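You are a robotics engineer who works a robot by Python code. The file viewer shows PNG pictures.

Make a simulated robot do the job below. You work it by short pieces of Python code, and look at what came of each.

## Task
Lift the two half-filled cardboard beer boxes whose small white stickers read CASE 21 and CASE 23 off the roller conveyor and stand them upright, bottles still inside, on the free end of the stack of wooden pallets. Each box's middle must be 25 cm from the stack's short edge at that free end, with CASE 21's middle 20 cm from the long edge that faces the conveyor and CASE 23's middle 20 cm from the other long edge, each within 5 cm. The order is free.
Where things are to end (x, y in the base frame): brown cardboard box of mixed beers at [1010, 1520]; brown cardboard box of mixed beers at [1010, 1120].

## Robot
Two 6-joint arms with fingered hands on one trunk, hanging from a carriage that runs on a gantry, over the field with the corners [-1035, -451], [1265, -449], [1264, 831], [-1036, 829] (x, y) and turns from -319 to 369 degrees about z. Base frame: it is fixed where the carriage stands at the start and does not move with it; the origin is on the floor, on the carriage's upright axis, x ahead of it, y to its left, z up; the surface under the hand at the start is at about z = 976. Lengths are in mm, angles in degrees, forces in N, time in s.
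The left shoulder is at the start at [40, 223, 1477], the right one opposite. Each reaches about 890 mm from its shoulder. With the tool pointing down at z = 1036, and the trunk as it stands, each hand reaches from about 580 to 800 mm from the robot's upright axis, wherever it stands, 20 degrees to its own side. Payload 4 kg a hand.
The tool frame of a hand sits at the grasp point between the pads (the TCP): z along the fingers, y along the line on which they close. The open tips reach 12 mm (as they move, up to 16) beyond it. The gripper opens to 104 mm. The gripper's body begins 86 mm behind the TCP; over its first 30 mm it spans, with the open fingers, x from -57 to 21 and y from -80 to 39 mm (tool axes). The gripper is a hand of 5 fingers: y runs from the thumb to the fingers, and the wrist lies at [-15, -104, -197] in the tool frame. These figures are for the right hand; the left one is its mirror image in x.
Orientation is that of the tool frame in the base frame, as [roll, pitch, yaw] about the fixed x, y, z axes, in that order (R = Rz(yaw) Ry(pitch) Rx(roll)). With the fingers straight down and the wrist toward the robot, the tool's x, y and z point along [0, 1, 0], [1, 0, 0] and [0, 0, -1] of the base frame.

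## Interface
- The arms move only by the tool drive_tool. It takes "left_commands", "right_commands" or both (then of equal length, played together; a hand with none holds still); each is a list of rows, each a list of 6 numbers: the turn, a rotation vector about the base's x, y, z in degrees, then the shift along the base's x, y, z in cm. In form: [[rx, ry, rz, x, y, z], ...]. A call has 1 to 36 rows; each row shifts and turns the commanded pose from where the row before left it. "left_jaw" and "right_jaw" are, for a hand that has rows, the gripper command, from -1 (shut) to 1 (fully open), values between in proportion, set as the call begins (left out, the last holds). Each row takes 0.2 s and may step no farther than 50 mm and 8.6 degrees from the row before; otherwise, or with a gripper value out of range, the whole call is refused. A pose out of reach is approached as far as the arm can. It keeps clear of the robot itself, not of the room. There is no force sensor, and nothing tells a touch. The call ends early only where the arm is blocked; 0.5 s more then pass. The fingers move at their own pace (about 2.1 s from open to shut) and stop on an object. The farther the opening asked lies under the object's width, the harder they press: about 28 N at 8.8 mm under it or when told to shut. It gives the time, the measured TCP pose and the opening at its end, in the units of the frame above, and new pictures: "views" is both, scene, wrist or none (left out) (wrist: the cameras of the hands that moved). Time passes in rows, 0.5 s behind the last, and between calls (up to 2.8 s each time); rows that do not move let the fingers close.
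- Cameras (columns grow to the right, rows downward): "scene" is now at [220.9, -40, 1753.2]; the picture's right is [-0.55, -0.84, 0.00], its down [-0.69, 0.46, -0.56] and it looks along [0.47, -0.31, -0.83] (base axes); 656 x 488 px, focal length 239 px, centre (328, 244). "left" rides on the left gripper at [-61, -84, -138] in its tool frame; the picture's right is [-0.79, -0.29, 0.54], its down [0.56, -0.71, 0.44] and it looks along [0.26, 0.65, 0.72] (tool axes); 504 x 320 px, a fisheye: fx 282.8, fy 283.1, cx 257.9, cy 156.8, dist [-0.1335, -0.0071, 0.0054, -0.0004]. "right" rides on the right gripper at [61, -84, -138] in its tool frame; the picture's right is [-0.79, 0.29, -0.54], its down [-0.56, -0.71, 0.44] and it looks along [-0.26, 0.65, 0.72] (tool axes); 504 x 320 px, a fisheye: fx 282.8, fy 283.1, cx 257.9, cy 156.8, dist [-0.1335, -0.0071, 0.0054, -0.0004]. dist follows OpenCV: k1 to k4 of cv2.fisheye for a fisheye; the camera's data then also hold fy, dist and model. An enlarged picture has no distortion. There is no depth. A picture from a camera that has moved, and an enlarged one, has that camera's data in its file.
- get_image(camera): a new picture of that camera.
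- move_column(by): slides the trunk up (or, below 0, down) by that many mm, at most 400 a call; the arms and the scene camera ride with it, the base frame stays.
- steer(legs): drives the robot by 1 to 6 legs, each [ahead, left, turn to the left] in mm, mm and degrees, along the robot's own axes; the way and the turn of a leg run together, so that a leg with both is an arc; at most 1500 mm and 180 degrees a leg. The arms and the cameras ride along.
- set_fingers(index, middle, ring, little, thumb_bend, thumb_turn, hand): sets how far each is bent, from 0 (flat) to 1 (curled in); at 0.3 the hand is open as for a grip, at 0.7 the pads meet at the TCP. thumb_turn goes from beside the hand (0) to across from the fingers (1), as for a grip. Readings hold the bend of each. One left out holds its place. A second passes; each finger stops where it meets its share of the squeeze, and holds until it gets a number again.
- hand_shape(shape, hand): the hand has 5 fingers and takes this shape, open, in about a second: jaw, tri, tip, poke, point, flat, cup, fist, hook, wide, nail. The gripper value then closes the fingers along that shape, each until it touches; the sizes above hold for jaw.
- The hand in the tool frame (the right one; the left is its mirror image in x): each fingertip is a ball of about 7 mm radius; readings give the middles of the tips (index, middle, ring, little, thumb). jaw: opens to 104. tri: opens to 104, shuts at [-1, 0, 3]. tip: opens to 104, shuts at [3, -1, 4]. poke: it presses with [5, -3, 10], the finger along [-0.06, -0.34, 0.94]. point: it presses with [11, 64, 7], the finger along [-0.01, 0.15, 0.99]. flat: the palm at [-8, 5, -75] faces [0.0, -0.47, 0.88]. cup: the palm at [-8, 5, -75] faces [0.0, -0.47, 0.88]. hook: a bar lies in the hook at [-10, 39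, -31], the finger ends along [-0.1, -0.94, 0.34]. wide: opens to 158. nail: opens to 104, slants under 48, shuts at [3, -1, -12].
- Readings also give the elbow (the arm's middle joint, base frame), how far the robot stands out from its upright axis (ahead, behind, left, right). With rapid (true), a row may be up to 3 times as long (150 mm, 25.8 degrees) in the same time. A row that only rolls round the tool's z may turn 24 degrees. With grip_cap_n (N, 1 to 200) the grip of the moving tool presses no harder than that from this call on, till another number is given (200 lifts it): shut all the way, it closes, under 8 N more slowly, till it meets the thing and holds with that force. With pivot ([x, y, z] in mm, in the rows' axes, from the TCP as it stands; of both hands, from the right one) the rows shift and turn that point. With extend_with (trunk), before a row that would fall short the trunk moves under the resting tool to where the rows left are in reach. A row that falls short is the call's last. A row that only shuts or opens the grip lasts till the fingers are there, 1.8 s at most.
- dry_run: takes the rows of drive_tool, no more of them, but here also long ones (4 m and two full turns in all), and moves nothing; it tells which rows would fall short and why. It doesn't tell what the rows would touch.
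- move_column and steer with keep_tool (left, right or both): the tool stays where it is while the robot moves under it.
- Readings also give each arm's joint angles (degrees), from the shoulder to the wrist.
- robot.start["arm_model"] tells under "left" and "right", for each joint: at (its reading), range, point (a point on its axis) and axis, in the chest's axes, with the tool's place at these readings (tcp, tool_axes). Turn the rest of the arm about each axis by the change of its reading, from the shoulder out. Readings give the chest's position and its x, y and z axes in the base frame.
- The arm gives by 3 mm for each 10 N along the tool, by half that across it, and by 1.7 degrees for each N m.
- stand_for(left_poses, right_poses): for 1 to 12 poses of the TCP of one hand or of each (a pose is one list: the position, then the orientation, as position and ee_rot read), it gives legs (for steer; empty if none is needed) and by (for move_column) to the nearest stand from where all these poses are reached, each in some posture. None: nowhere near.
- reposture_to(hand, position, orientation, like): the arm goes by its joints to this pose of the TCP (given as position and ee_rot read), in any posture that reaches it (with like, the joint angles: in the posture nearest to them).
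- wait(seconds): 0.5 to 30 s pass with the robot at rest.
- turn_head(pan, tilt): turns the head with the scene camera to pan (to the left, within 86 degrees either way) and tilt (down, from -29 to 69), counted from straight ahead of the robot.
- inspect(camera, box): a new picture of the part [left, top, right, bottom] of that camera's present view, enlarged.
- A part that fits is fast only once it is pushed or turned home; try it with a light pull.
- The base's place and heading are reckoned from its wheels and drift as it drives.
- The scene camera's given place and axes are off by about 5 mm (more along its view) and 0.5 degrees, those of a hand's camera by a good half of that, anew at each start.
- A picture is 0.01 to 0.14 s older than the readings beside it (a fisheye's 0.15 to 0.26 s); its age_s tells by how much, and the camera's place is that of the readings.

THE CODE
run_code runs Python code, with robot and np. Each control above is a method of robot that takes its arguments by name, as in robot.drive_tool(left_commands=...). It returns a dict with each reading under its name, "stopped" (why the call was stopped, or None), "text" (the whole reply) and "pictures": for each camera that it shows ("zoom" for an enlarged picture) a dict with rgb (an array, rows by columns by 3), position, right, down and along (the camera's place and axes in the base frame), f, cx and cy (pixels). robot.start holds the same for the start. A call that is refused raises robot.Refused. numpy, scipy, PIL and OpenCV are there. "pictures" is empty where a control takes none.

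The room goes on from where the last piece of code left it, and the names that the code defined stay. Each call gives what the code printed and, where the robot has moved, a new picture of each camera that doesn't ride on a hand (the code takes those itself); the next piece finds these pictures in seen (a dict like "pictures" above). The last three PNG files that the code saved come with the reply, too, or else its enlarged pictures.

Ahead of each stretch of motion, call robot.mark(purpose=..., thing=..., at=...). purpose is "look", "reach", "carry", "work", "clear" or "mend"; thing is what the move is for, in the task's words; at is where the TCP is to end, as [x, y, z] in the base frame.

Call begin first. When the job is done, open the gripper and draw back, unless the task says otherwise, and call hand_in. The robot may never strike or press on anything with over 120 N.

Request:
begin()

```text
The code runs in /workdir/runs/start0.
time_s: 0.0
left_position: [591.2, 424.7, 1214.6]
left_ee_rot: [179.9, -0.1, 90.0]
left_grip_width: 103.4
left_shape: jaw
left_bend: [0.3, 0.3, 0.3, 0.3, 0.3, 0.98]
left_fingertips: [[-10.7, 57.4, 2.6], [10.4, 58.6, 3.7], [30.9, 59.1, 0.4], [55.1, 54.6, -18.1], [0.1, -58.9, 1.6]]
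left_joint angles: [32.2, 27.6, 0.0, 97.8, 27.6, -92.1, 3.6]
left_elbow: [227.8, 383.1, 1236.4]
right_position: [481.0, -376.8, 1214.1]
right_ee_rot: [179.9, -0.1, 90.0]
right_grip_width: 103.6
right_shape: jaw
right_bend: [0.3, 0.3, 0.3, 0.3, 0.3, 0.98]
right_fingertips: [[11.3, 58.6, 2.2], [-9.9, 58.7, 3.4], [-30.9, 59.2, -0.3], [-55.0, 54.6, -18.3], [-0.1, -59.4, 1.3]]
right_joint angles: [-34.0, 114.2, 0.0, 127.0, 32.7, -33.3, 87.2]
right_elbow: [144.6, -537.7, 1581.2]
trunk travel left (down, up): [-650.0, 150.0]
robot x, y, heading: [3.0, 0.4, 0.0]
stands out: [668.0, 94.0, 487.0, 617.0]
chest position: [0.3, 0.8, 1477.9]
chest axes: [[1.0, 0.0, 0.0], [0.0, 1.0, 0.0], [0.0, 0.0, 1.0]]
head pan, tilt: [-33.3, 56.2]
at 0 s; pictures: scene
```

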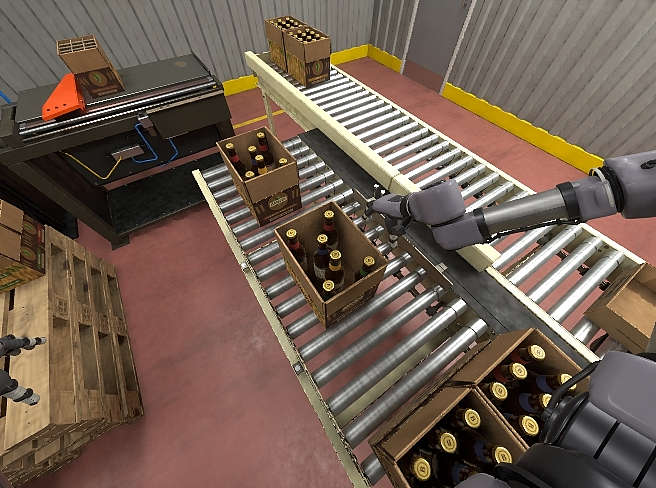

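```python
print(robot.start.keys())
for k,v in robot.start.items():
    if k not in('pictures','text'): print(k, v)
p=robot.start['pictures']['scene']
print({k:v for k,v in p.items() if k!='rgb'})
from PIL import Image
Image.fromarray(p['rgb']).resize((1312,976),Image.LANCZOS).save('s0.png')
r=robot.inspect(camera='scene',box=[200,110,400,340])
print(r['text'])
Image.fromarray(r['pictures']['zoom']['rgb']).save('z0.png')
```

```text
dict_keys(['stopped', 'text', 'time_s', 'left_position', 'left_ee_rot', 'left_grip_width', 'left_shape', 'left_bend', 'left_fingertips', 'left_joint angles', 'left_elbow', 'right_position', 'right_ee_rot', 'right_grip_width', 'right_shape', 'right_bend', 'right_fingertips', 'right_joint angles', 'right_elbow', 'trunk travel left (down, up)', 'robot x, y, heading', 'stands out', 'chest position', 'chest axes', 'head pan, tilt', 'pictures', 'arm_model'])
stopped None
time_s 0.0
left_position [591.2, 424.7, 1214.6]
left_ee_rot [179.9, -0.1, 90.0]
left_grip_width 103.4
left_shape jaw
left_bend [0.3, 0.3, 0.3, 0.3, 0.3, 0.98]
left_fingertips [[-10.7, 57.4, 2.6], [10.4, 58.6, 3.7], [30.9, 59.1, 0.4], [55.1, 54.6, -18.1], [0.1, -58.9, 1.6]]
left_joint angles [32.2, 27.6, 0.0, 97.8, 27.6, -92.1, 3.6]
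left_elbow [227.8, 383.1, 1236.4]
right_position [481.0, -376.8, 1214.1]
right_ee_rot [179.9, -0.1, 90.0]
right_grip_width 103.6
right_shape jaw
right_bend [0.3, 0.3, 0.3, 0.3, 0.3, 0.98]
right_fingertips [[11.3, 58.6, 2.2], [-9.9, 58.7, 3.4], [-30.9, 59.2, -0.3], [-55.0, 54.6, -18.3], [-0.1, -59.4, 1.3]]
right_joint angles [-34.0, 114.2, 0.0, 127.0, 32.7, -33.3, 87.2]
right_elbow [144.6, -537.7, 1581.2]
trunk travel left (down, up) [-650.0, 150.0]
robot x, y, heading [3.0, 0.4, 0.0]
stands out [668.0, 94.0, 487.0, 617.0]
chest position [0.3, 0.8, 1477.9]
chest axes [[1.0, 0.0, 0.0], [0.0, 1.0, 0.0], [0.0, 0.0, 1.0]]
head pan, tilt [-33.3, 56.2]
arm_model {'left': {'at': [32.21, 27.65, 0.0, 97.76, 27.56, -92.09, 3.6], 'range': [[-66.0, 170.0], [-23.0, 147.0], [0.0, 0.0], [2.0, 144.0], [-164.0, 164.0], [-115.0, 115.0], [-172.0, 172.0]], 'point': [[40.0, 152.4, 0.0], [40.0, 223.0, 0.0], [88.7, 270.9, -77.4], [228.1, 382.7, -241.8], [322.3, 390.4, -199.9], [488.1, 439.7, -65.4], [521.2, 439.7, -109.3]], 'axis': [[0.0, -1.0, 0.0], [0.8461, 0.0, 0.533], [0.0, 0.0, 0.0], [0.2473, -0.8858, -0.3926], [-0.7747, 0.0626, -0.6293], [-0.05, -0.998, -0.0378], [-0.6018, -0.0001, 0.7987]], 'slides': [False, False, False, False, False, False, False], 'tcp': [592.5, 424.7, -262.6], 'tool_axes': [[-0.0001, 1.0, 0.0], [1.0, 0.0001, -0.0001], [-0.0001, 0.0, -1.0]]}, 'right': {'at': [-33.97, 114.19, 0.0, 127.02, 32.74, -33.34, 87.17], 'range': [[-66.0, 170.0], [-23.0, 147.0], [0.0, 0.0], [2.0, 144.0], [-164.0, 164.0], [-115.0, 115.0], [-172.0, 172.0]], 'point': [[40.0, -152.3, 0.0], [40.0, -223.0, 0.0], [63.6, -317.2, 35.1], [143.9, -536.9, 100.1], [216.4, -504.7, 33.8], [376.4, -392.4, -65.3], [409.5, -392.4, -109.2]], 'axis': [[0.0, -1.0, 0.0], [-0.8293, 0.0, 0.5588], [0.0, 0.0, 0.0], [0.5097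, 0.4098, 0.7565], [0.5243, 0.5492, -0.6508], [0.7977, -0.0492, 0.6011], [0.6018, 0.0003, -0.7987]], 'slides': [False, False, False, False, False, False, False], 'tcp': [480.8, -377.3, -262.6], 'tool_axes': [[-0.0002, 1.0, 0.0002], [1.0, 0.0002, 0.0], [0.0, 0.0002, -1.0]]}}
{'position': array([ 220.9,  -40. , 1753.2]), 'right': array([-0.5491, -0.8357,  0.    ]), 'down': array([-0.6943,  0.4562, -0.5566]), 'along': array([ 0.4652, -0.3057, -0.8308]), 'f': 238.8, 'cx': 328.0, 'cy': 244.0, 'age_s': 0.03}
2.12 times; it has an f, cx and cy of its own
at 0 s; pictures: s0.png, z0.png
```

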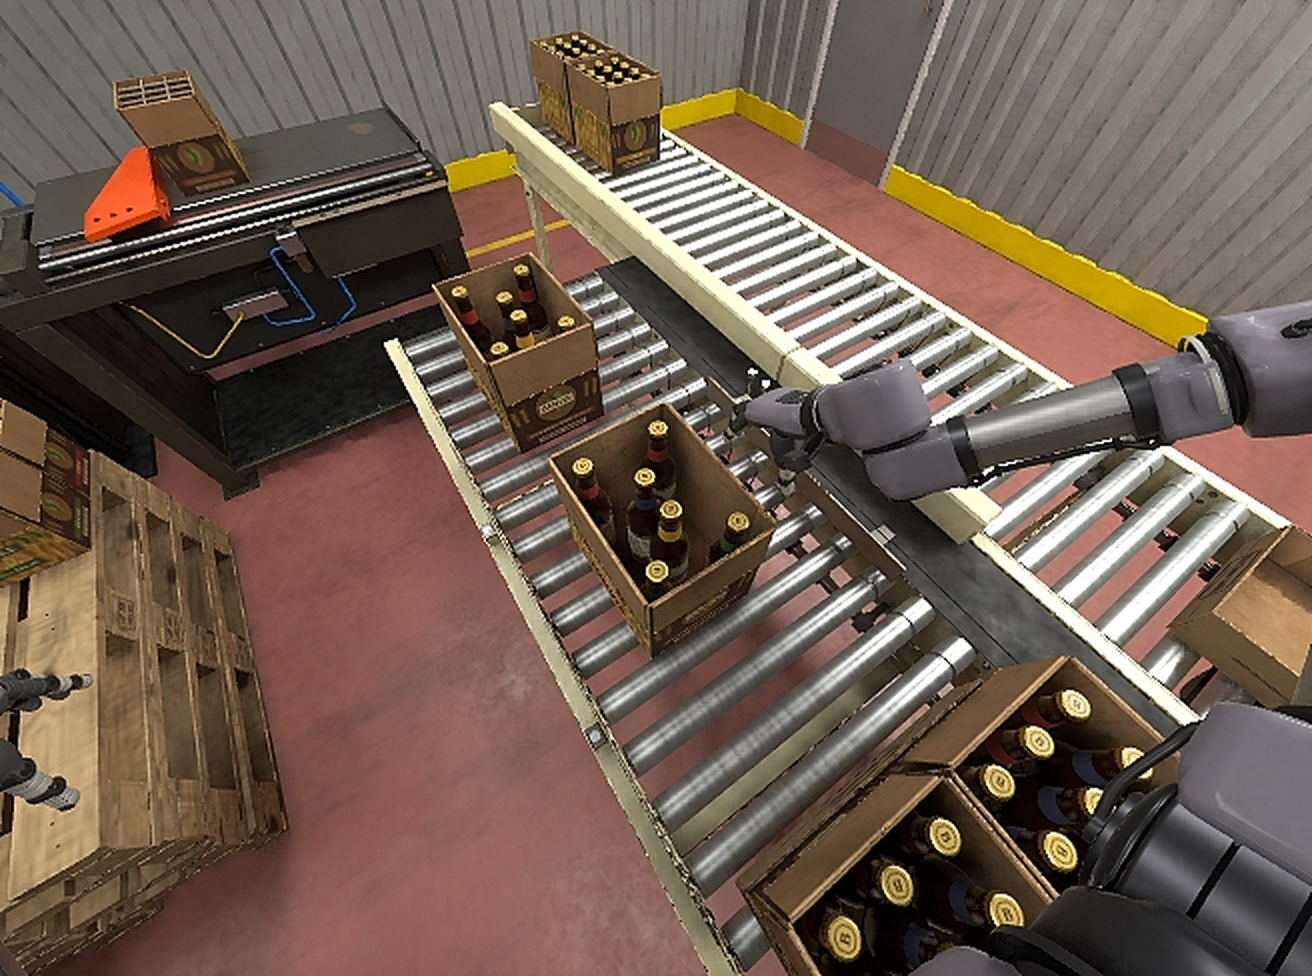

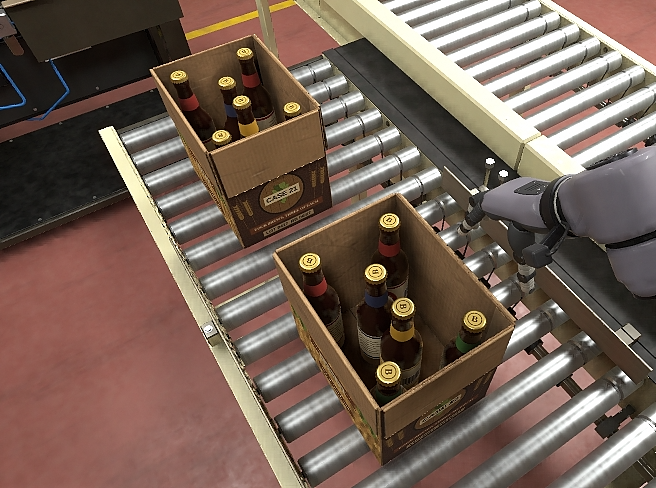

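```python
def zoom(box,name,cam='scene'):
    r=robot.inspect(camera=cam,box=box)
    z=r['pictures']['zoom']; Image.fromarray(z['rgb']).save(name); print(name,z['rgb'].shape,{k:v for k,v in z.items() if k!='rgb'})
    return z
S0=robot.start['pictures']['scene']
zA=zoom([205,118,315,233],'zA.png')
zB=zoom([265,195,400,335],'zB.png')
zB2=zoom([320,280,385,330],'zB2.png')
```

```text
zA.png (488, 656, 3) {'position': array([ 220.9,  -40. , 1753.2]), 'right': array([-0.5491, -0.8357,  0.    ]), 'down': array([-0.6943,  0.4562, -0.5566]), 'along': array([ 0.4652, -0.3057, -0.8308]), 'f': 1013.5, 'cx': 616.6, 'cy': 534.7, 'age_s': 0.03}
zB.png (488, 656, 3) {'position': array([ 220.9,  -40. , 1753.2]), 'right': array([-0.5491, -0.8357,  0.    ]), 'down': array([-0.6943,  0.4562, -0.5566]), 'along': array([ 0.4652, -0.3057, -0.8308]), 'f': 832.5, 'cx': 312.3, 'cy': 170.8, 'age_s': 0.03}
zB2.png (488, 656, 3) {'position': array([ 220.9,  -40. , 1753.2]), 'right': array([-0.5491, -0.8357,  0.    ]), 'down': array([-0.6943,  0.4562, -0.5566]), 'along': array([ 0.4652, -0.3057, -0.8308]), 'f': 2331.0, 'cx': 88.9, 'cy': -351.4, 'age_s': 0.03}
at 0 s; pictures: zA.png, zB.png, zB2.png
```

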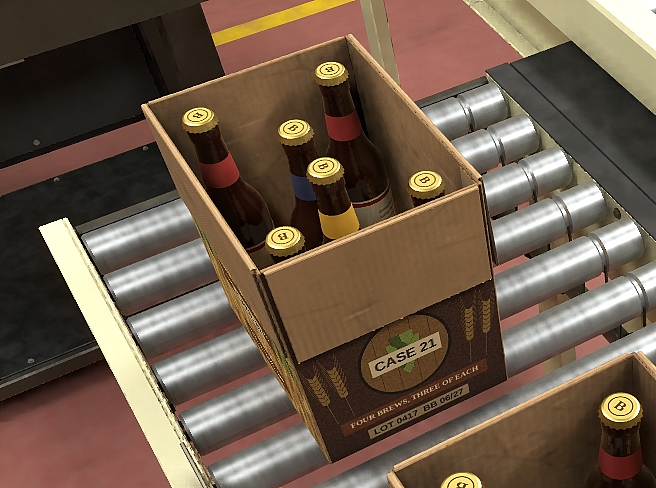

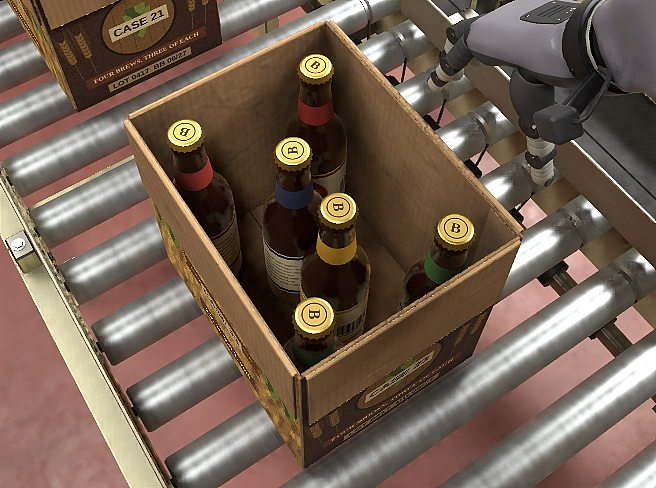

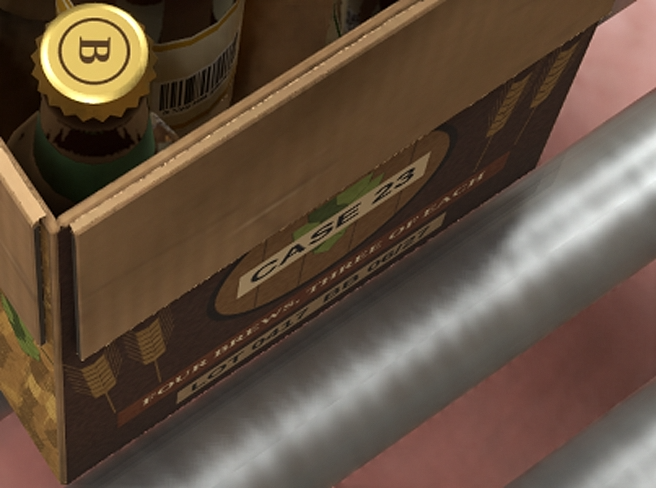

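```python
robot.mark(purpose="look",thing="stack of wooden pallets",at=[591,425,1215])
r=robot.turn_head(pan=35,tilt=42)
print(r['text'])
S1=r['pictures']['scene']
print({k:v for k,v in S1.items() if k!='rgb'})
Image.fromarray(S1['rgb']).resize((1312,976),Image.LANCZOS).save('s1.png')
```

```text
time_s: 1.8
left_position: [591.2, 424.7, 1214.6]
left_ee_rot: [179.9, -0.1, 90.0]
left_grip_width: 103.4
left_shape: jaw
left_bend: [0.3, 0.3, 0.3, 0.3, 0.3, 0.98]
left_fingertips: [[-10.7, 57.4, 2.6], [10.4, 58.6, 3.7], [30.9, 59.1, 0.4], [55.1, 54.6, -18.1], [0.1, -58.9, 1.6]]
left_joint angles: [32.2, 27.6, 0.0, 97.8, 27.6, -92.1, 3.6]
left_elbow: [227.8, 383.1, 1236.4]
right_position: [481.0, -376.8, 1214.1]
right_ee_rot: [179.9, -0.1, 90.0]
right_grip_width: 103.6
right_shape: jaw
right_bend: [0.3, 0.3, 0.3, 0.3, 0.3, 0.98]
right_fingertips: [[11.3, 58.6, 2.2], [-9.9, 58.7, 3.4], [-30.9, 59.2, -0.3], [-55.0, 54.6, -18.3], [-0.1, -59.4, 1.3]]
right_joint angles: [-34.0, 114.2, 0.0, 127.0, 32.7, -33.3, 87.2]
right_elbow: [144.6, -537.7, 1581.2]
trunk travel left (down, up): [-650.0, 150.0]
robot x, y, heading: [3.0, 0.4, 0.0]
stands out: [668.0, 94.0, 487.0, 617.0]
chest position: [0.3, 0.8, 1477.9]
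chest axes: [[1.0, 0.0, 0.0], [0.0, 1.0, 0.0], [0.0, 0.0, 1.0]]
head pan, tilt: [35.0, 42.1]
{'position': array([ 230.6,   49.5, 1772.8]), 'right': array([ 0.574 , -0.8189,  0.    ]), 'down': array([-0.5488, -0.3846, -0.7422]), 'along': array([ 0.6078,  0.426 , -0.6701]), 'f': 238.8, 'cx': 328.0, 'cy': 244.0, 'age_s': 0.046}
at 2 s; pictures: scene, s1.png
```

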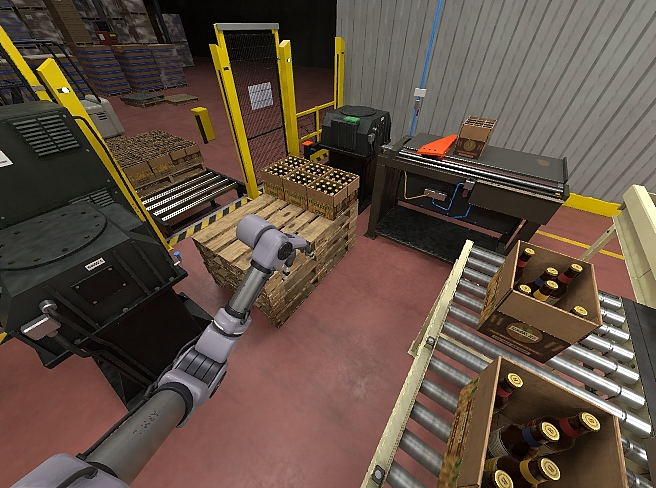

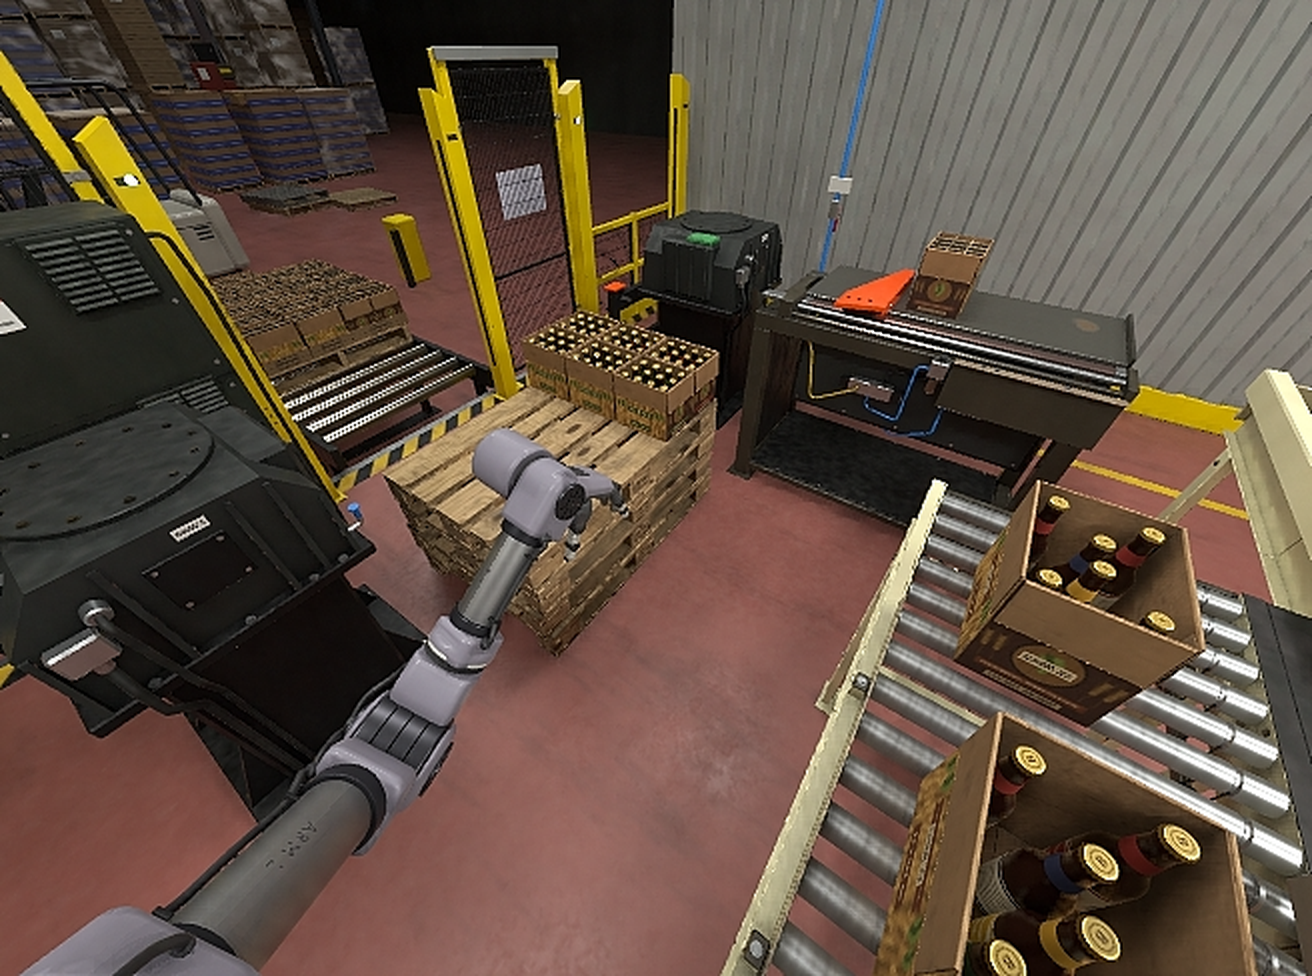

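```python
zP=zoom([180,145,370,335],'zP.png')
zA1=zoom([465,232,615,370],'zA1.png')
zB1=zoom([430,345,640,488],'zB1.png')
```

```text
zP.png (488, 656, 3) {'position': array([ 230.6,   49.5, 1772.8]), 'right': array([ 0.574 , -0.8189,  0.    ]), 'down': array([-0.5488, -0.3846, -0.7422]), 'along': array([ 0.6078,  0.426 , -0.6701]), 'f': 613.4, 'cx': 464.1, 'cy': 254.3, 'age_s': 0.046}
zA1.png (488, 656, 3) {'position': array([ 230.6,   49.5, 1772.8]), 'right': array([ 0.574 , -0.8189,  0.    ]), 'down': array([-0.5488, -0.3846, -0.7422]), 'along': array([ 0.6078,  0.426 , -0.6701]), 'f': 844.6, 'cx': -421.7, 'cy': 42.4, 'age_s': 0.046}
zB1.png (488, 656, 3) {'position': array([ 230.6,   49.5, 1772.8]), 'right': array([ 0.574 , -0.8189,  0.    ]), 'down': array([-0.5488, -0.3846, -0.7422]), 'along': array([ 0.6078,  0.426 , -0.6701]), 'f': 746.1, 'cx': -318.6, 'cy': -274.2, 'age_s': 0.046}
at 2 s; pictures: zP.png, zA1.png, zB1.png
```

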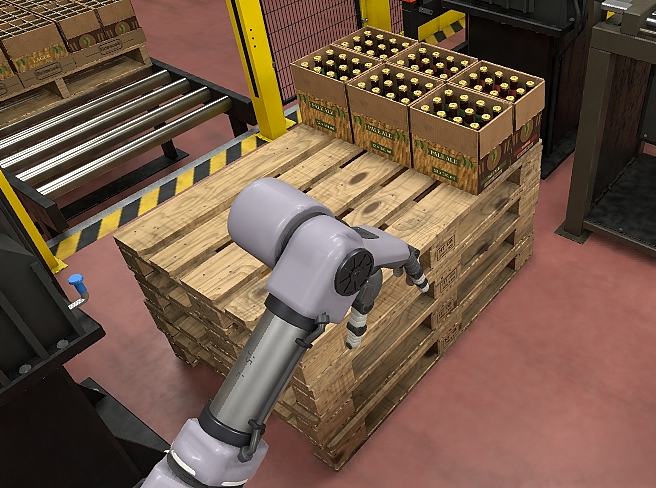

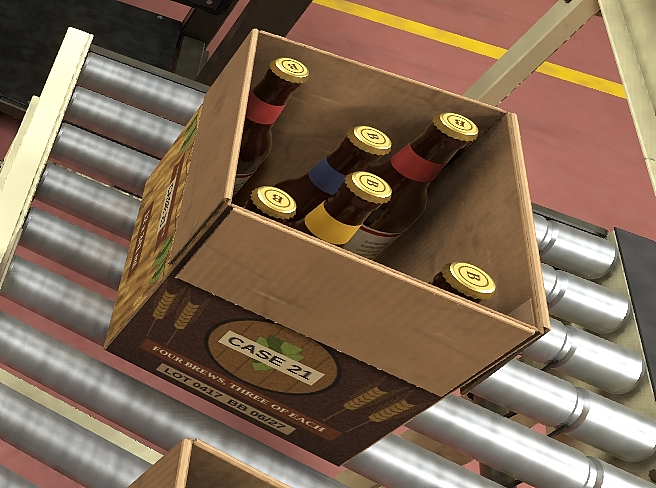

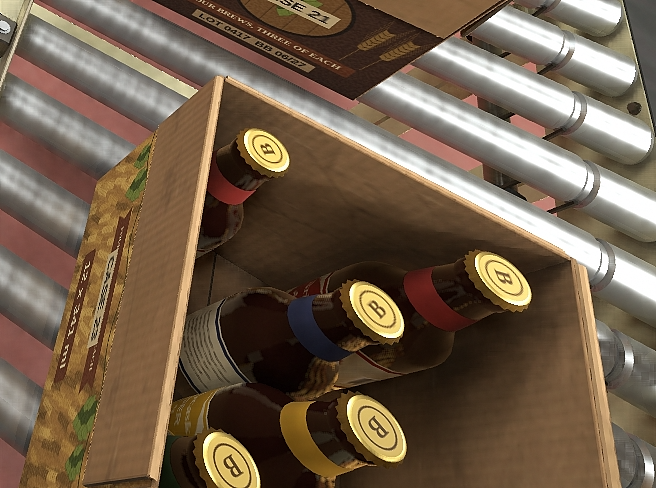

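```python
def ray(p,u,v):
    d=np.array(p['along'])+np.array(p['right'])*(u-p['cx'])/p['f']+np.array(p['down'])*(v-p['cy'])/p['f']
    return np.array(p['position'],float),d/np.linalg.norm(d)
def tri(*obs):
    A=np.zeros((3,3));b=np.zeros(3);R=[]
    for p,u,v in obs:
        o,d=ray(p,u,v);M=np.eye(3)-np.outer(d,d);A+=M;b+=M@o;R.append((o,M))
    x=np.linalg.solve(A,b)
    return x.round(1),[round(float(np.linalg.norm(M@(x-o))),1) for o,M in R]
def onz(p,u,v,z):
    o,d=ray(p,u,v);return (o+d*(z-o[2])/d[2]).round(1)
def proj(p,X):
    d=np.array(X,float)-p['position'];z=d@p['along']
    return np.array([p['cx']+p['f']*(d@p['right'])/z,p['cy']+p['f']*(d@p['down'])/z])
print('A rim')
for a,b in [((143,104),(254,30)),((350,35),(516,113)),((481,177),(549,331)),((257,272),(229,202)),((332,462),(104,347)),((507,380),(341,466)),
   ((200,117),(290,68)),((331,71),(458,125)),((296,129),(371,138)),((325,168),(370,186)),((426,181),(471,278)),((285,238),(274,201))]:
    print(tri((zA,*a),(zA1,*b)))
print('B')
for a,b in [((126,118),(219,76)),((329,20),(582,260)),((184,132),(266,150)),((316,68),(501,278)),((293,151),(376,310)),((338,208),(375,427)),((314,315),(231,466))]:
    print(tri((zB,*a),(zB1,*b)))
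for z in (950,976,1000,1200,1215,1230):
    print(z,[onz(zB,*a,z) for a in [(126,118),(329,20),(522,238),(301,377)]])
print('pallet floor',onz(zP,337,471,0),onz(zP,533,255,0),onz(zP,187,368,0))
for z in (560,576,600,720):
    print(z,onz(zP,114,235,z),onz(zP,541,143,z),onz(zP,301,124,z), onz(zP,300,365,z))
```

```text
A rim
(array([1129.4, -137.4, 1222. ]), [0.3, 0.3])
(array([1129.1, -336.6, 1223.3]), [0.8, 0.8])
(array([ 874.7, -336. , 1223. ]), [0.8, 0.8])
(array([ 874.1, -139.2, 1220.6]), [1.0, 1.0])
(array([ 905.9, -146.3,  945.5]), [1.2, 1.2])
(array([ 883.4, -339.3,  971.3]), [1.2, 1.2])
(array([1116. , -177.6, 1202.3]), [0.0, 0.0])
(array([1103.5, -302.5, 1210.4]), [0.4, 0.4])
(array([1052.1, -243. , 1201.7]), [0.2, 0.2])
(array([ 976.9, -239.1, 1208.6]), [0.3, 0.3])
(array([ 917.7, -304.5, 1205.6]), [0.5, 0.5])
(array([ 919.5, -176.6, 1202.7]), [0.3, 0.3])
B
(array([ 652.3, -140.7, 1210.4]), [0.1, 0.1])
(array([ 654.9, -342.7, 1209. ]), [1.3, 1.3])
(array([ 613.3, -173.5, 1211.5]), [0.4, 0.4])
(array([ 620.1, -305.9, 1200.3]), [1.0, 1.0])
(array([ 553.3, -239.6, 1204.8]), [0.6, 0.6])
(array([ 490.3, -240.4, 1202.9]), [1.0, 1.0])
(array([ 424.7, -174.8, 1207.3]), [1.3, 1.3])
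950 [array([ 859.1, -189. ,  950. ]), array([ 859. , -485.7,  950. ]), array([ 469.3, -479.7,  950. ]), array([ 470.2, -190.4,  950. ])]
976 [array([ 838.5, -184.2,  976. ]), array([ 838.4, -471.3,  976. ]), array([ 461.3, -465.4,  976. ]), array([ 462.2, -185.5,  976. ])]
1000 [array([ 819.4, -179.8, 1000. ]), array([ 819.3, -458. , 1000. ]), array([ 453.8, -452.3, 1000. ]), array([ 454.7, -181. , 1000. ])]
1200 [array([ 660.5, -142.7, 1200. ]), array([ 660.4, -347. , 1200. ]), array([ 392. , -342.8, 1200. ]), array([ 392.6, -143.6, 1200. ])]
1215 [array([ 648.6, -139.9, 1215. ]), array([ 648.5, -338.7, 1215. ]), array([ 387.4, -334.6, 1215. ]), array([ 388. , -140.8, 1215. ])]
1230 [array([ 636.6, -137.1, 1230. ]), array([ 636.6, -330.3, 1230. ]), array([ 382.7, -326.4, 1230. ]), array([ 383.3, -138. , 1230. ])]
pallet floor [791.5 923.8   0. ] [2005.3  930.9    0. ] [ 772.3 1640.1   -0. ]
560 [ 788.4 1747.5  560. ] [1995.9  940.   560. ] [1583.8 1766.4  560. ] [766.4 917.8 560. ]
576 [ 781.  1725.1  576. ] [1972.6  928.2  576. ] [1565.9 1743.8  576. ] [759.3 906.4 576. ]
600 [ 770.  1691.5  600. ] [1937.7  910.6  600. ] [1539.1 1709.8  600. ] [748.7 889.2 600. ]
720 [ 714.8 1523.5  720. ] [1763.   822.5  720. ] [1405.3 1539.9  720. ] [695.7 803.3 720. ]
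at 2 s; pictures: none, as the robot has not moved
```

```python
from scipy.spatial.transform import Rotation as Rot
from scipy.optimize import least_squares
AM=robot.start['arm_model']
def fk(side,q,pts=False):
    m=AM[side];R=np.eye(3);t=np.zeros(3);P=[]
    for i in range(7):
        p=np.array(m['point'][i]);P.append(R@p+t)
        a=np.array(m['axis'][i])
        if np.linalg.norm(a)<.5: continue
        Ri=Rot.from_rotvec(a/np.linalg.norm(a)*np.radians(q[i]-m['at'][i])).as_matrix()
        t=R@(p-Ri@p)+t;R=R@Ri
    T=np.array(m['tool_axes']).T
    out=(R@np.array(m['tcp'])+t,R@T)
    return out+(np.array(P),) if pts else out
IDX=[0,1,3,4,5,6]
def ik(side,pos,R,q0):
    m=AM[side];lo=np.array(m['range'])[IDX,0];hi=np.array(m['range'])[IDX,1]
    def full(x):
        q=np.zeros(7);q[IDX]=x;return q
    def f(x):
        p,Rr=fk(side,full(x));return np.r_[p-pos,300*Rot.from_matrix(Rr@R.T).as_rotvec()]
    s=least_squares(f,np.clip(np.array(q0,float)[IDX],lo+.1,hi-.1),bounds=(lo,hi))
    return full(s.x),np.linalg.norm(s.fun)
def allik(side,pos,R,n=30):
    rs=np.random.RandomState(0);rg=np.array(AM[side]['range']);out=[]
    for i in range(n):
        q,e=ik(side,np.array(pos,float),R,rs.uniform(rg[:,0],rg[:,1]))
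        if e<1 and not any(np.abs(q-o).max()<2 for o in out): out.append(q)
    return out
def gripR(side,tilt):
    s,c=np.sin(np.radians(tilt)),np.cos(np.radians(tilt))
    z=np.array([s,0,-c]);y=np.array([0,1.,0]) if side=='right' else np.array([0,-1.,0])
    return np.c_[np.cross(y,z),y,z]
np.set_printoptions(suppress=True,precision=1,linewidth=160)
for tilt in (0,15,25):
  for d,dz in ((520,-450),(520,-350),(560,-450),(690,-400),(690,-300)):
    for side,sg in (('left',1),('right',-1)):
        for q in allik(side,[d,sg*100,dz],gripR(side,tilt),12):
            P=fk(side,q,True)[2]
            print(tilt,d,dz,side,q,'elbow',P[3],'wrist',P[5])
z=1216
print([onz(zB,*a,z) for a in [(126,118),(329,20),(522,238),(301,377)]])
print([onz(zA,*a,z) for a in [(143,104),(350,35),(481,177),(257,272)]])
print('full boxes',[onz(S0,u/2,v/2,z) for u,v in [(1062,658),(945,775),(790,920),(1180,745)]])
```

```text
0 520 -450 left [  27.8    3.7    0.    67.5 -139.6   95.2   92.1] elbow [ 227.2  245.  -289.5] wrist [ 535.   204.4 -252.8]
0 520 -450 left [  26.7   -9.3    0.    82.4   29.6 -104.5  -77.1] elbow [ 219.8  167.2 -289.7] wrist [ 535.   204.4 -252.8]
0 520 -450 right [  27.9    3.7    0.    67.6 -139.6   95.2   92.2] elbow [ 227.2 -245.  -289.5] wrist [ 535.  -204.4 -252.7]
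0 520 -450 right [  26.8   -9.3    0.    82.4   29.6 -104.5  -77.1] elbow [ 219.8 -167.2 -289.6] wrist [ 535.1 -204.4 -252.7]
0 520 -350 left [  32.5    4.     0.    78.8 -137.3  107.3  102.5] elbow [ 249.9  246.9 -273.4] wrist [ 535.   204.4 -152.8]
0 520 -350 right [  32.5    4.     0.    78.8 -137.3  107.3  102.6] elbow [ 249.9 -246.9 -273.3] wrist [ 535.  -204.4 -152.7]
0 560 -450 left [  35.6    3.3    0.    54.6 -140.3   91.3   88.6] elbow [ 264.8  242.7 -261.6] wrist [ 575.   204.4 -252.8]
0 560 -450 left [ 34.3  -8.1   0.   70.1  30.7 -99.9 -78.9] elbow [ 257.   174.3 -264.4] wrist [ 575.   204.4 -252.8]
0 560 -450 right [  35.6    3.3    0.    54.6 -140.4   91.4   88.7] elbow [ 264.8 -242.7 -261.6] wrist [ 575.  -204.4 -252.7]
0 560 -450 right [ 34.3  -8.1   0.   70.1  30.6 -99.9 -78.9] elbow [ 257.  -174.3 -264.3] wrist [ 575.1 -204.4 -252.7]
15 520 -450 left [  18.9    4.2    0.    80.7 -138.7   86.1   86.2] elbow [ 179.7  248.4 -314.9] wrist [ 483.5  204.4 -255.6]
15 520 -450 left [ 18.  -11.3   0.   94.7  25.9 -96.6 -86.2] elbow [ 173.   155.6 -311.6] wrist [ 483.4  204.4 -255.6]
15 520 -450 right [  18.9    4.2    0.    80.8 -138.7   86.2   86.2] elbow [ 179.7 -248.4 -314.9] wrist [ 483.5 -204.4 -255.5]
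15 520 -450 right [ 18.  -11.3   0.   94.7  25.9 -96.6 -86.2] elbow [ 173.1 -155.5 -311.6] wrist [ 483.5 -204.4 -255.5]
15 520 -350 left [  24.6    4.9    0.    91.7 -137.6   98.9   96.9] elbow [ 210.1  252.2 -299.3] wrist [ 483.5  204.4 -155.6]
15 520 -350 left [  23.8  -13.4    0.   105.5   25.5 -111.1  -78. ] elbow [ 202.6  143.1 -294.2] wrist [ 483.4  204.4 -155.6]
15 520 -350 right [  24.6    4.9    0.    91.7 -137.6   98.9   96.9] elbow [ 210.1 -252.2 -299.3] wrist [ 483.5 -204.4 -155.5]
15 520 -350 right [  23.8  -13.4    0.   105.5   25.5 -111.1  -78. ] elbow [ 202.6 -143.1 -294.1] wrist [ 483.5 -204.4 -155.5]
15 560 -450 left [  25.7    3.7    0.    70.4 -139.    83.7   83.6] elbow [ 216.2  245.4 -296.3] wrist [ 523.5  204.4 -255.6]
15 560 -450 left [ 24.7  -9.8   0.   84.8  27.4 -93.1 -86.5] elbow [ 209.2  164.5 -295.5] wrist [ 523.4  204.4 -255.6]
15 560 -450 right [  25.7    3.7    0.    70.4 -139.    83.7   83.6] elbow [ 216.2 -245.4 -296.3] wrist [ 523.5 -204.4 -255.5]
15 560 -450 right [ 24.7  -9.8   0.   84.8  27.4 -93.1 -86.5] elbow [ 209.2 -164.4 -295.5] wrist [ 523.5 -204.4 -255.5]
15 690 -400 left [  57.5    2.6    0.    21.9 -138.5   71.4   72. ] elbow [ 346.3  238.5 -159.1] wrist [ 653.5  204.4 -205.6]
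15 690 -400 left [ 54.5  -6.6   0.   41.8  32.3 -80.2 -91.2] elbow [ 336.   183.3 -173.7] wrist [ 653.4  204.4 -205.6]
15 690 -400 right [  57.5    2.6    0.    22.  -138.5   71.5   72.1] elbow [ 346.2 -238.5 -159.3] wrist [ 653.5 -204.4 -205.5]
15 690 -400 right [ 54.5  -6.6   0.   41.8  32.3 -80.3 -91.2] elbow [ 336.  -183.3 -173.7] wrist [ 653.5 -204.4 -205.5]
15 690 -300 left [  57.9    3.     0.    40.2 -140.7   85.9   84. ] elbow [ 347.1  240.9 -157.2] wrist [ 653.5  204.4 -105.6]
15 690 -300 left [ 56.1  -7.3   0.   56.8  31.5 -94.1 -81.9] elbow [ 340.3  179.5 -165.1] wrist [ 653.4  204.4 -105.6]
15 690 -300 right [  57.9    3.     0.    40.3 -140.7   85.9   84.1] elbow [ 347.1 -240.9 -157.2] wrist [ 653.5 -204.4 -105.5]
15 690 -300 right [ 56.1  -7.3   0.   56.8  31.5 -94.1 -81.9] elbow [ 340.3 -179.5 -165.1] wrist [ 653.5 -204.4 -105.5]
25 520 -450 left [  13.1    4.5    0.    86.9 -137.5   78.3   80.7] elbow [ 147.5  250.1 -327.2] wrist [ 450.3  204.4 -264.9]
25 520 -450 left [ 12.3 -12.5   0.  100.7  24.8 -89.6 -93.2] elbow [ 141.3  148.6 -321.8] wrist [ 450.2  204.4 -264.9]
25 520 -450 right [  13.1    4.5    0.    87.  -137.5   78.3   80.7] elbow [ 147.4 -250.  -327.2] wrist [ 450.2 -204.4 -264.8]
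25 520 -450 right [ 12.3 -12.5   0.  100.7  24.7 -89.6 -93.2] elbow [ 141.3 -148.5 -321.8] wrist [ 450.3 -204.4 -264.8]
25 520 -350 left [  19.1    5.5    0.    98.5 -137.5   91.5   92.1] elbow [ 180.4  255.8 -313.9] wrist [ 450.3  204.4 -164.9]
25 520 -350 left [  18.4  -15.4    0.   111.7   22.5 -104.8  -85.8] elbow [ 173.3  131.9 -305.4] wrist [ 450.2  204.4 -164.9]
25 520 -350 right [  19.1    5.5    0.    98.5 -137.5   91.5   92.2] elbow [ 180.4 -255.8 -313.9] wrist [ 450.2 -204.4 -164.8]
25 520 -350 right [  18.4  -15.4    0.   111.7   22.5 -104.8  -85.8] elbow [ 173.4 -131.8 -305.4] wrist [ 450.3 -204.4 -164.8]
25 560 -450 left [  19.7    4.     0.    77.5 -137.6   76.5   78.4] elbow [ 184.4  246.7 -313. ] wrist [ 490.3  204.4 -264.9]
25 560 -450 left [ 18.8 -10.8   0.   91.8  26.3 -86.7 -92.9] elbow [ 177.6  158.4 -310.2] wrist [ 490.2  204.4 -264.9]
25 560 -450 right [  19.7    3.9    0.    77.6 -137.6   76.5   78.5] elbow [ 184.3 -246.7 -313. ] wrist [ 490.2 -204.4 -264.8]
25 560 -450 right [ 18.8 -10.8   0.   91.8  26.3 -86.7 -92.9] elbow [ 177.6 -158.3 -310.2] wrist [ 490.3 -204.4 -264.8]
25 690 -400 left [  46.4    2.8    0.    41.7 -137.4   70.1   71.3] elbow [ 309.8  239.6 -215.2] wrist [ 620.3  204.4 -214.9]
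25 690 -400 left [ 44.7  -7.4   0.   58.4  30.7 -78.4 -93.9] elbow [ 301.7  178.7 -221.1] wrist [ 620.2  204.4 -214.9]
25 690 -400 right [  46.4    2.8    0.    41.7 -137.4   70.2   71.4] elbow [ 309.7 -239.6 -215.3] wrist [ 620.2 -204.4 -214.8]
25 690 -400 right [ 44.7  -7.4   0.   58.5  30.7 -78.4 -93.9] elbow [ 301.7 -178.7 -221.1] wrist [ 620.3 -204.4 -214.8]
25 690 -300 left [  49.7    3.2    0.    54.6 -139.7   82.6   82. ] elbow [ 321.6  242.4 -199.2] wrist [ 620.3  204.4 -114.9]
25 690 -300 left [ 48.4  -8.2   0.   69.9  29.4 -91.1 -85.7] elbow [ 314.8  173.8 -203.5] wrist [ 620.2  204.4 -114.9]
25 690 -300 right [  49.7    3.2    0.    54.6 -139.7   82.6   82. ] elbow [ 321.5 -242.4 -199.3] wrist [ 620.2 -204.4 -114.8]
25 690 -300 right [ 48.4  -8.2   0.   69.9  29.4 -91.1 -85.7] elbow [ 314.8 -173.8 -203.5] wrist [ 620.3 -204.4 -114.8]
[array([ 647.8, -139.7, 1216. ]), array([ 647.7, -338.1, 1216. ]), array([ 387. , -334.1, 1216. ]), array([ 387.7, -140.6, 1216. ])]
[array([1140.1, -138.6, 1216. ]), array([1140.1, -340.1, 1216. ]), array([ 884.6, -340.5, 1216. ]), array([ 878.2, -139.7, 1216. ])]
full boxes [array([  91. , -485.7, 1216. ]), array([  89.8, -287.7, 1216. ]), array([  93.3,  -91.3, 1216. ]), array([ -21.9, -504.4, 1216. ])]
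at 2 s; pictures: none, as the robot has not moved
```

```python
def show(r,keys=('stopped','time_s','left_position','left_ee_rot','left_grip_width','left_joint angles','left_elbow','right_position','right_ee_rot','right_grip_width','right_joint angles','right_elbow','trunk travel left (down, up)','robot x, y, heading','stands out','chest position')):
    global last
    last=r
    for k in keys: print(k,':',r.get(k))
def save(p,name,s=2):
    im=Image.fromarray(p['rgb']); im.resize((int(im.width*s),int(im.height*s)),Image.LANCZOS).save(name)
robot.mark(purpose="reach",thing="beer box CASE 23",at=[518,-338,1178])
r=robot.move_column(by=150)
show(r)
r=robot.turn_head(pan=0,tilt=69)
S2=r['pictures']['scene'];print({k:v for k,v in S2.items() if k!='rgb'})
save(S2,'s2.png')
```

```text
stopped : None
time_s : 4.2
left_position : [592.9, 423.9, 1362.8]
left_ee_rot : [179.9, -0.1, 90.0]
left_grip_width : 103.4
left_joint angles : [32.4, 27.6, 0.0, 97.7, 27.6, -92.3, 3.6]
left_elbow : [230.0, 383.7, 1386.5]
right_position : [481.4, -376.9, 1363.3]
right_ee_rot : [179.9, -0.1, 90.0]
right_grip_width : 103.6
right_joint angles : [-33.6, 114.2, 0.0, 127.2, 33.3, -33.5, 86.8]
right_elbow : [144.9, -536.5, 1723.9]
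trunk travel left (down, up) : [-800.0, 0.0]
robot x, y, heading : [3.0, 0.4, 0.0]
stands out : [669.0, 94.0, 487.0, 617.0]
chest position : [-0.3, -0.2, 1624.6]
{'position': array([ 217.3,    0.1, 1886.9]), 'right': array([ 0., -1.,  0.]), 'down': array([-0.9, -0. , -0.4]), 'along': array([ 0.4,  0. , -0.9]), 'f': 238.8, 'cx': 328.0, 'cy': 244.0, 'age_s': 0.018}
at 6 s; pictures: scene, s2.png
```

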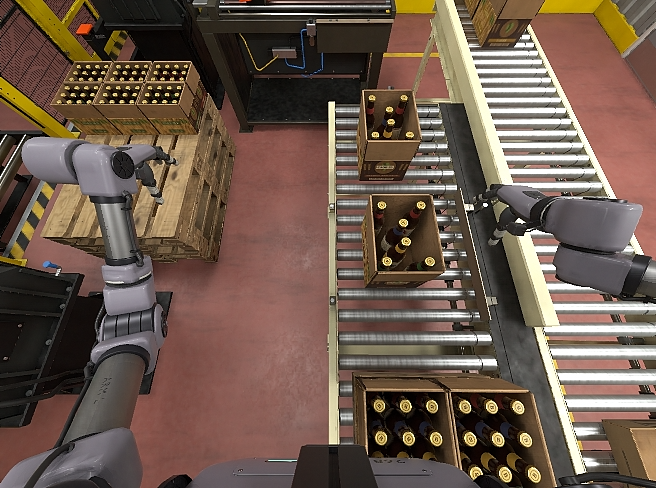

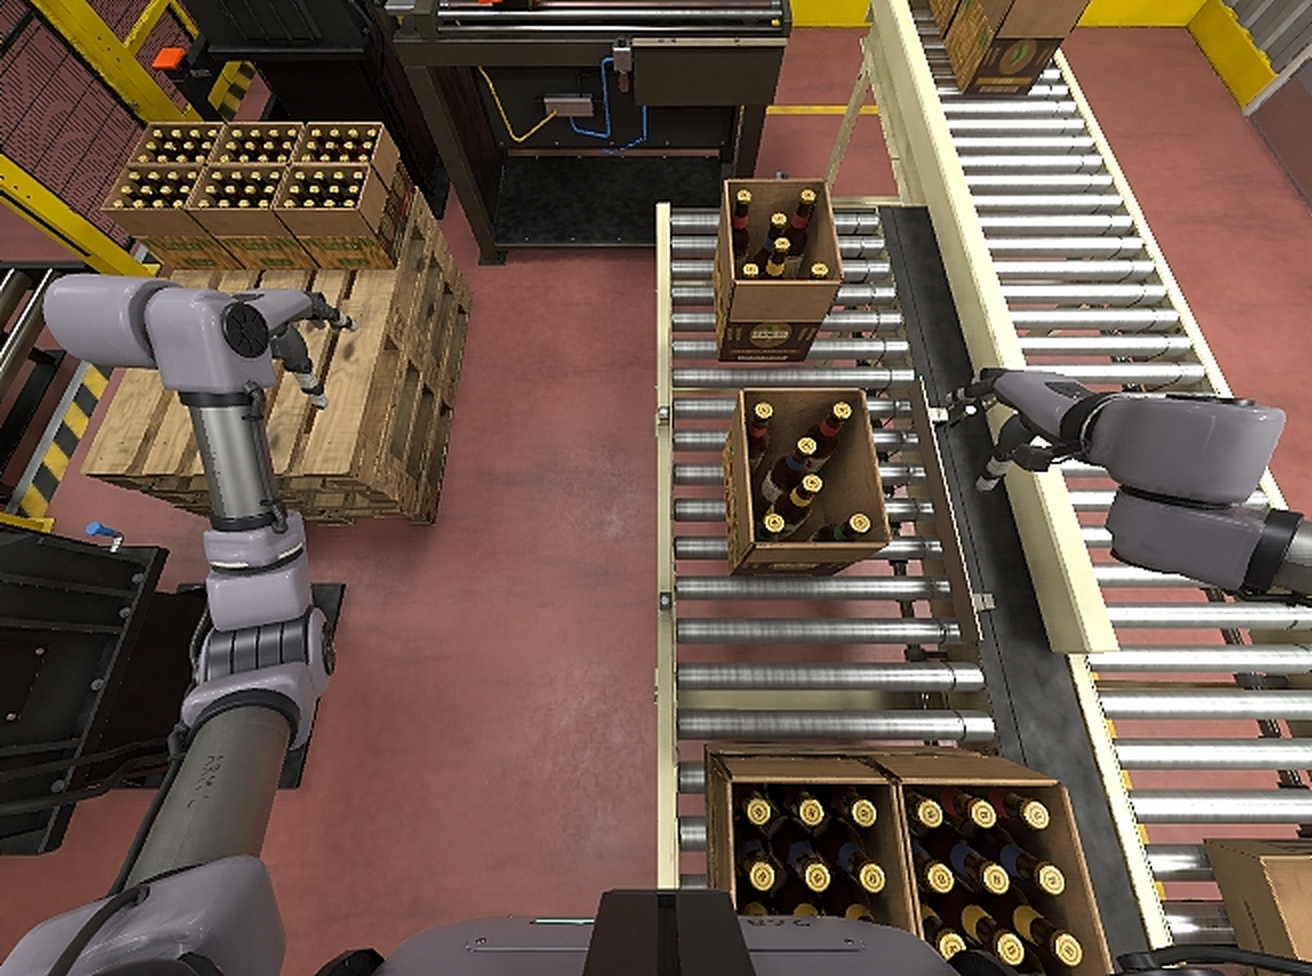

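```python
zB3=zoom([352,185,456,295],'zB3.png')
zA3=zoom([345,82,435,186],'zA3.png')
zP3=zoom([30,110,245,275],'zP3.png')
```

```text
zB3.png (488, 656, 3) {'position': array([ 217.3,    0.1, 1886.9]), 'right': array([ 0., -1.,  0.]), 'down': array([-0.9, -0. , -0.4]), 'along': array([ 0.4,  0. , -0.9]), 'f': 1059.5, 'cx': -9.2, 'cy': 261.7, 'age_s': 0.018}
zA3.png (488, 656, 3) {'position': array([ 217.3,    0.1, 1886.9]), 'right': array([ 0., -1.,  0.]), 'down': array([-0.9, -0. , -0.4]), 'along': array([ 0.4,  0. , -0.9]), 'f': 1120.7, 'cx': 37.1, 'cy': 760.2, 'age_s': 0.018}
zP3.png (488, 656, 3) {'position': array([ 217.3,    0.1, 1886.9]), 'right': array([ 0., -1.,  0.]), 'down': array([-0.9, -0. , -0.4]), 'along': array([ 0.4,  0. , -0.9]), 'f': 706.4, 'cx': 891.4, 'cy': 396.3, 'age_s': 0.018}
at 6 s; pictures: zB3.png, zA3.png, zP3.png
```

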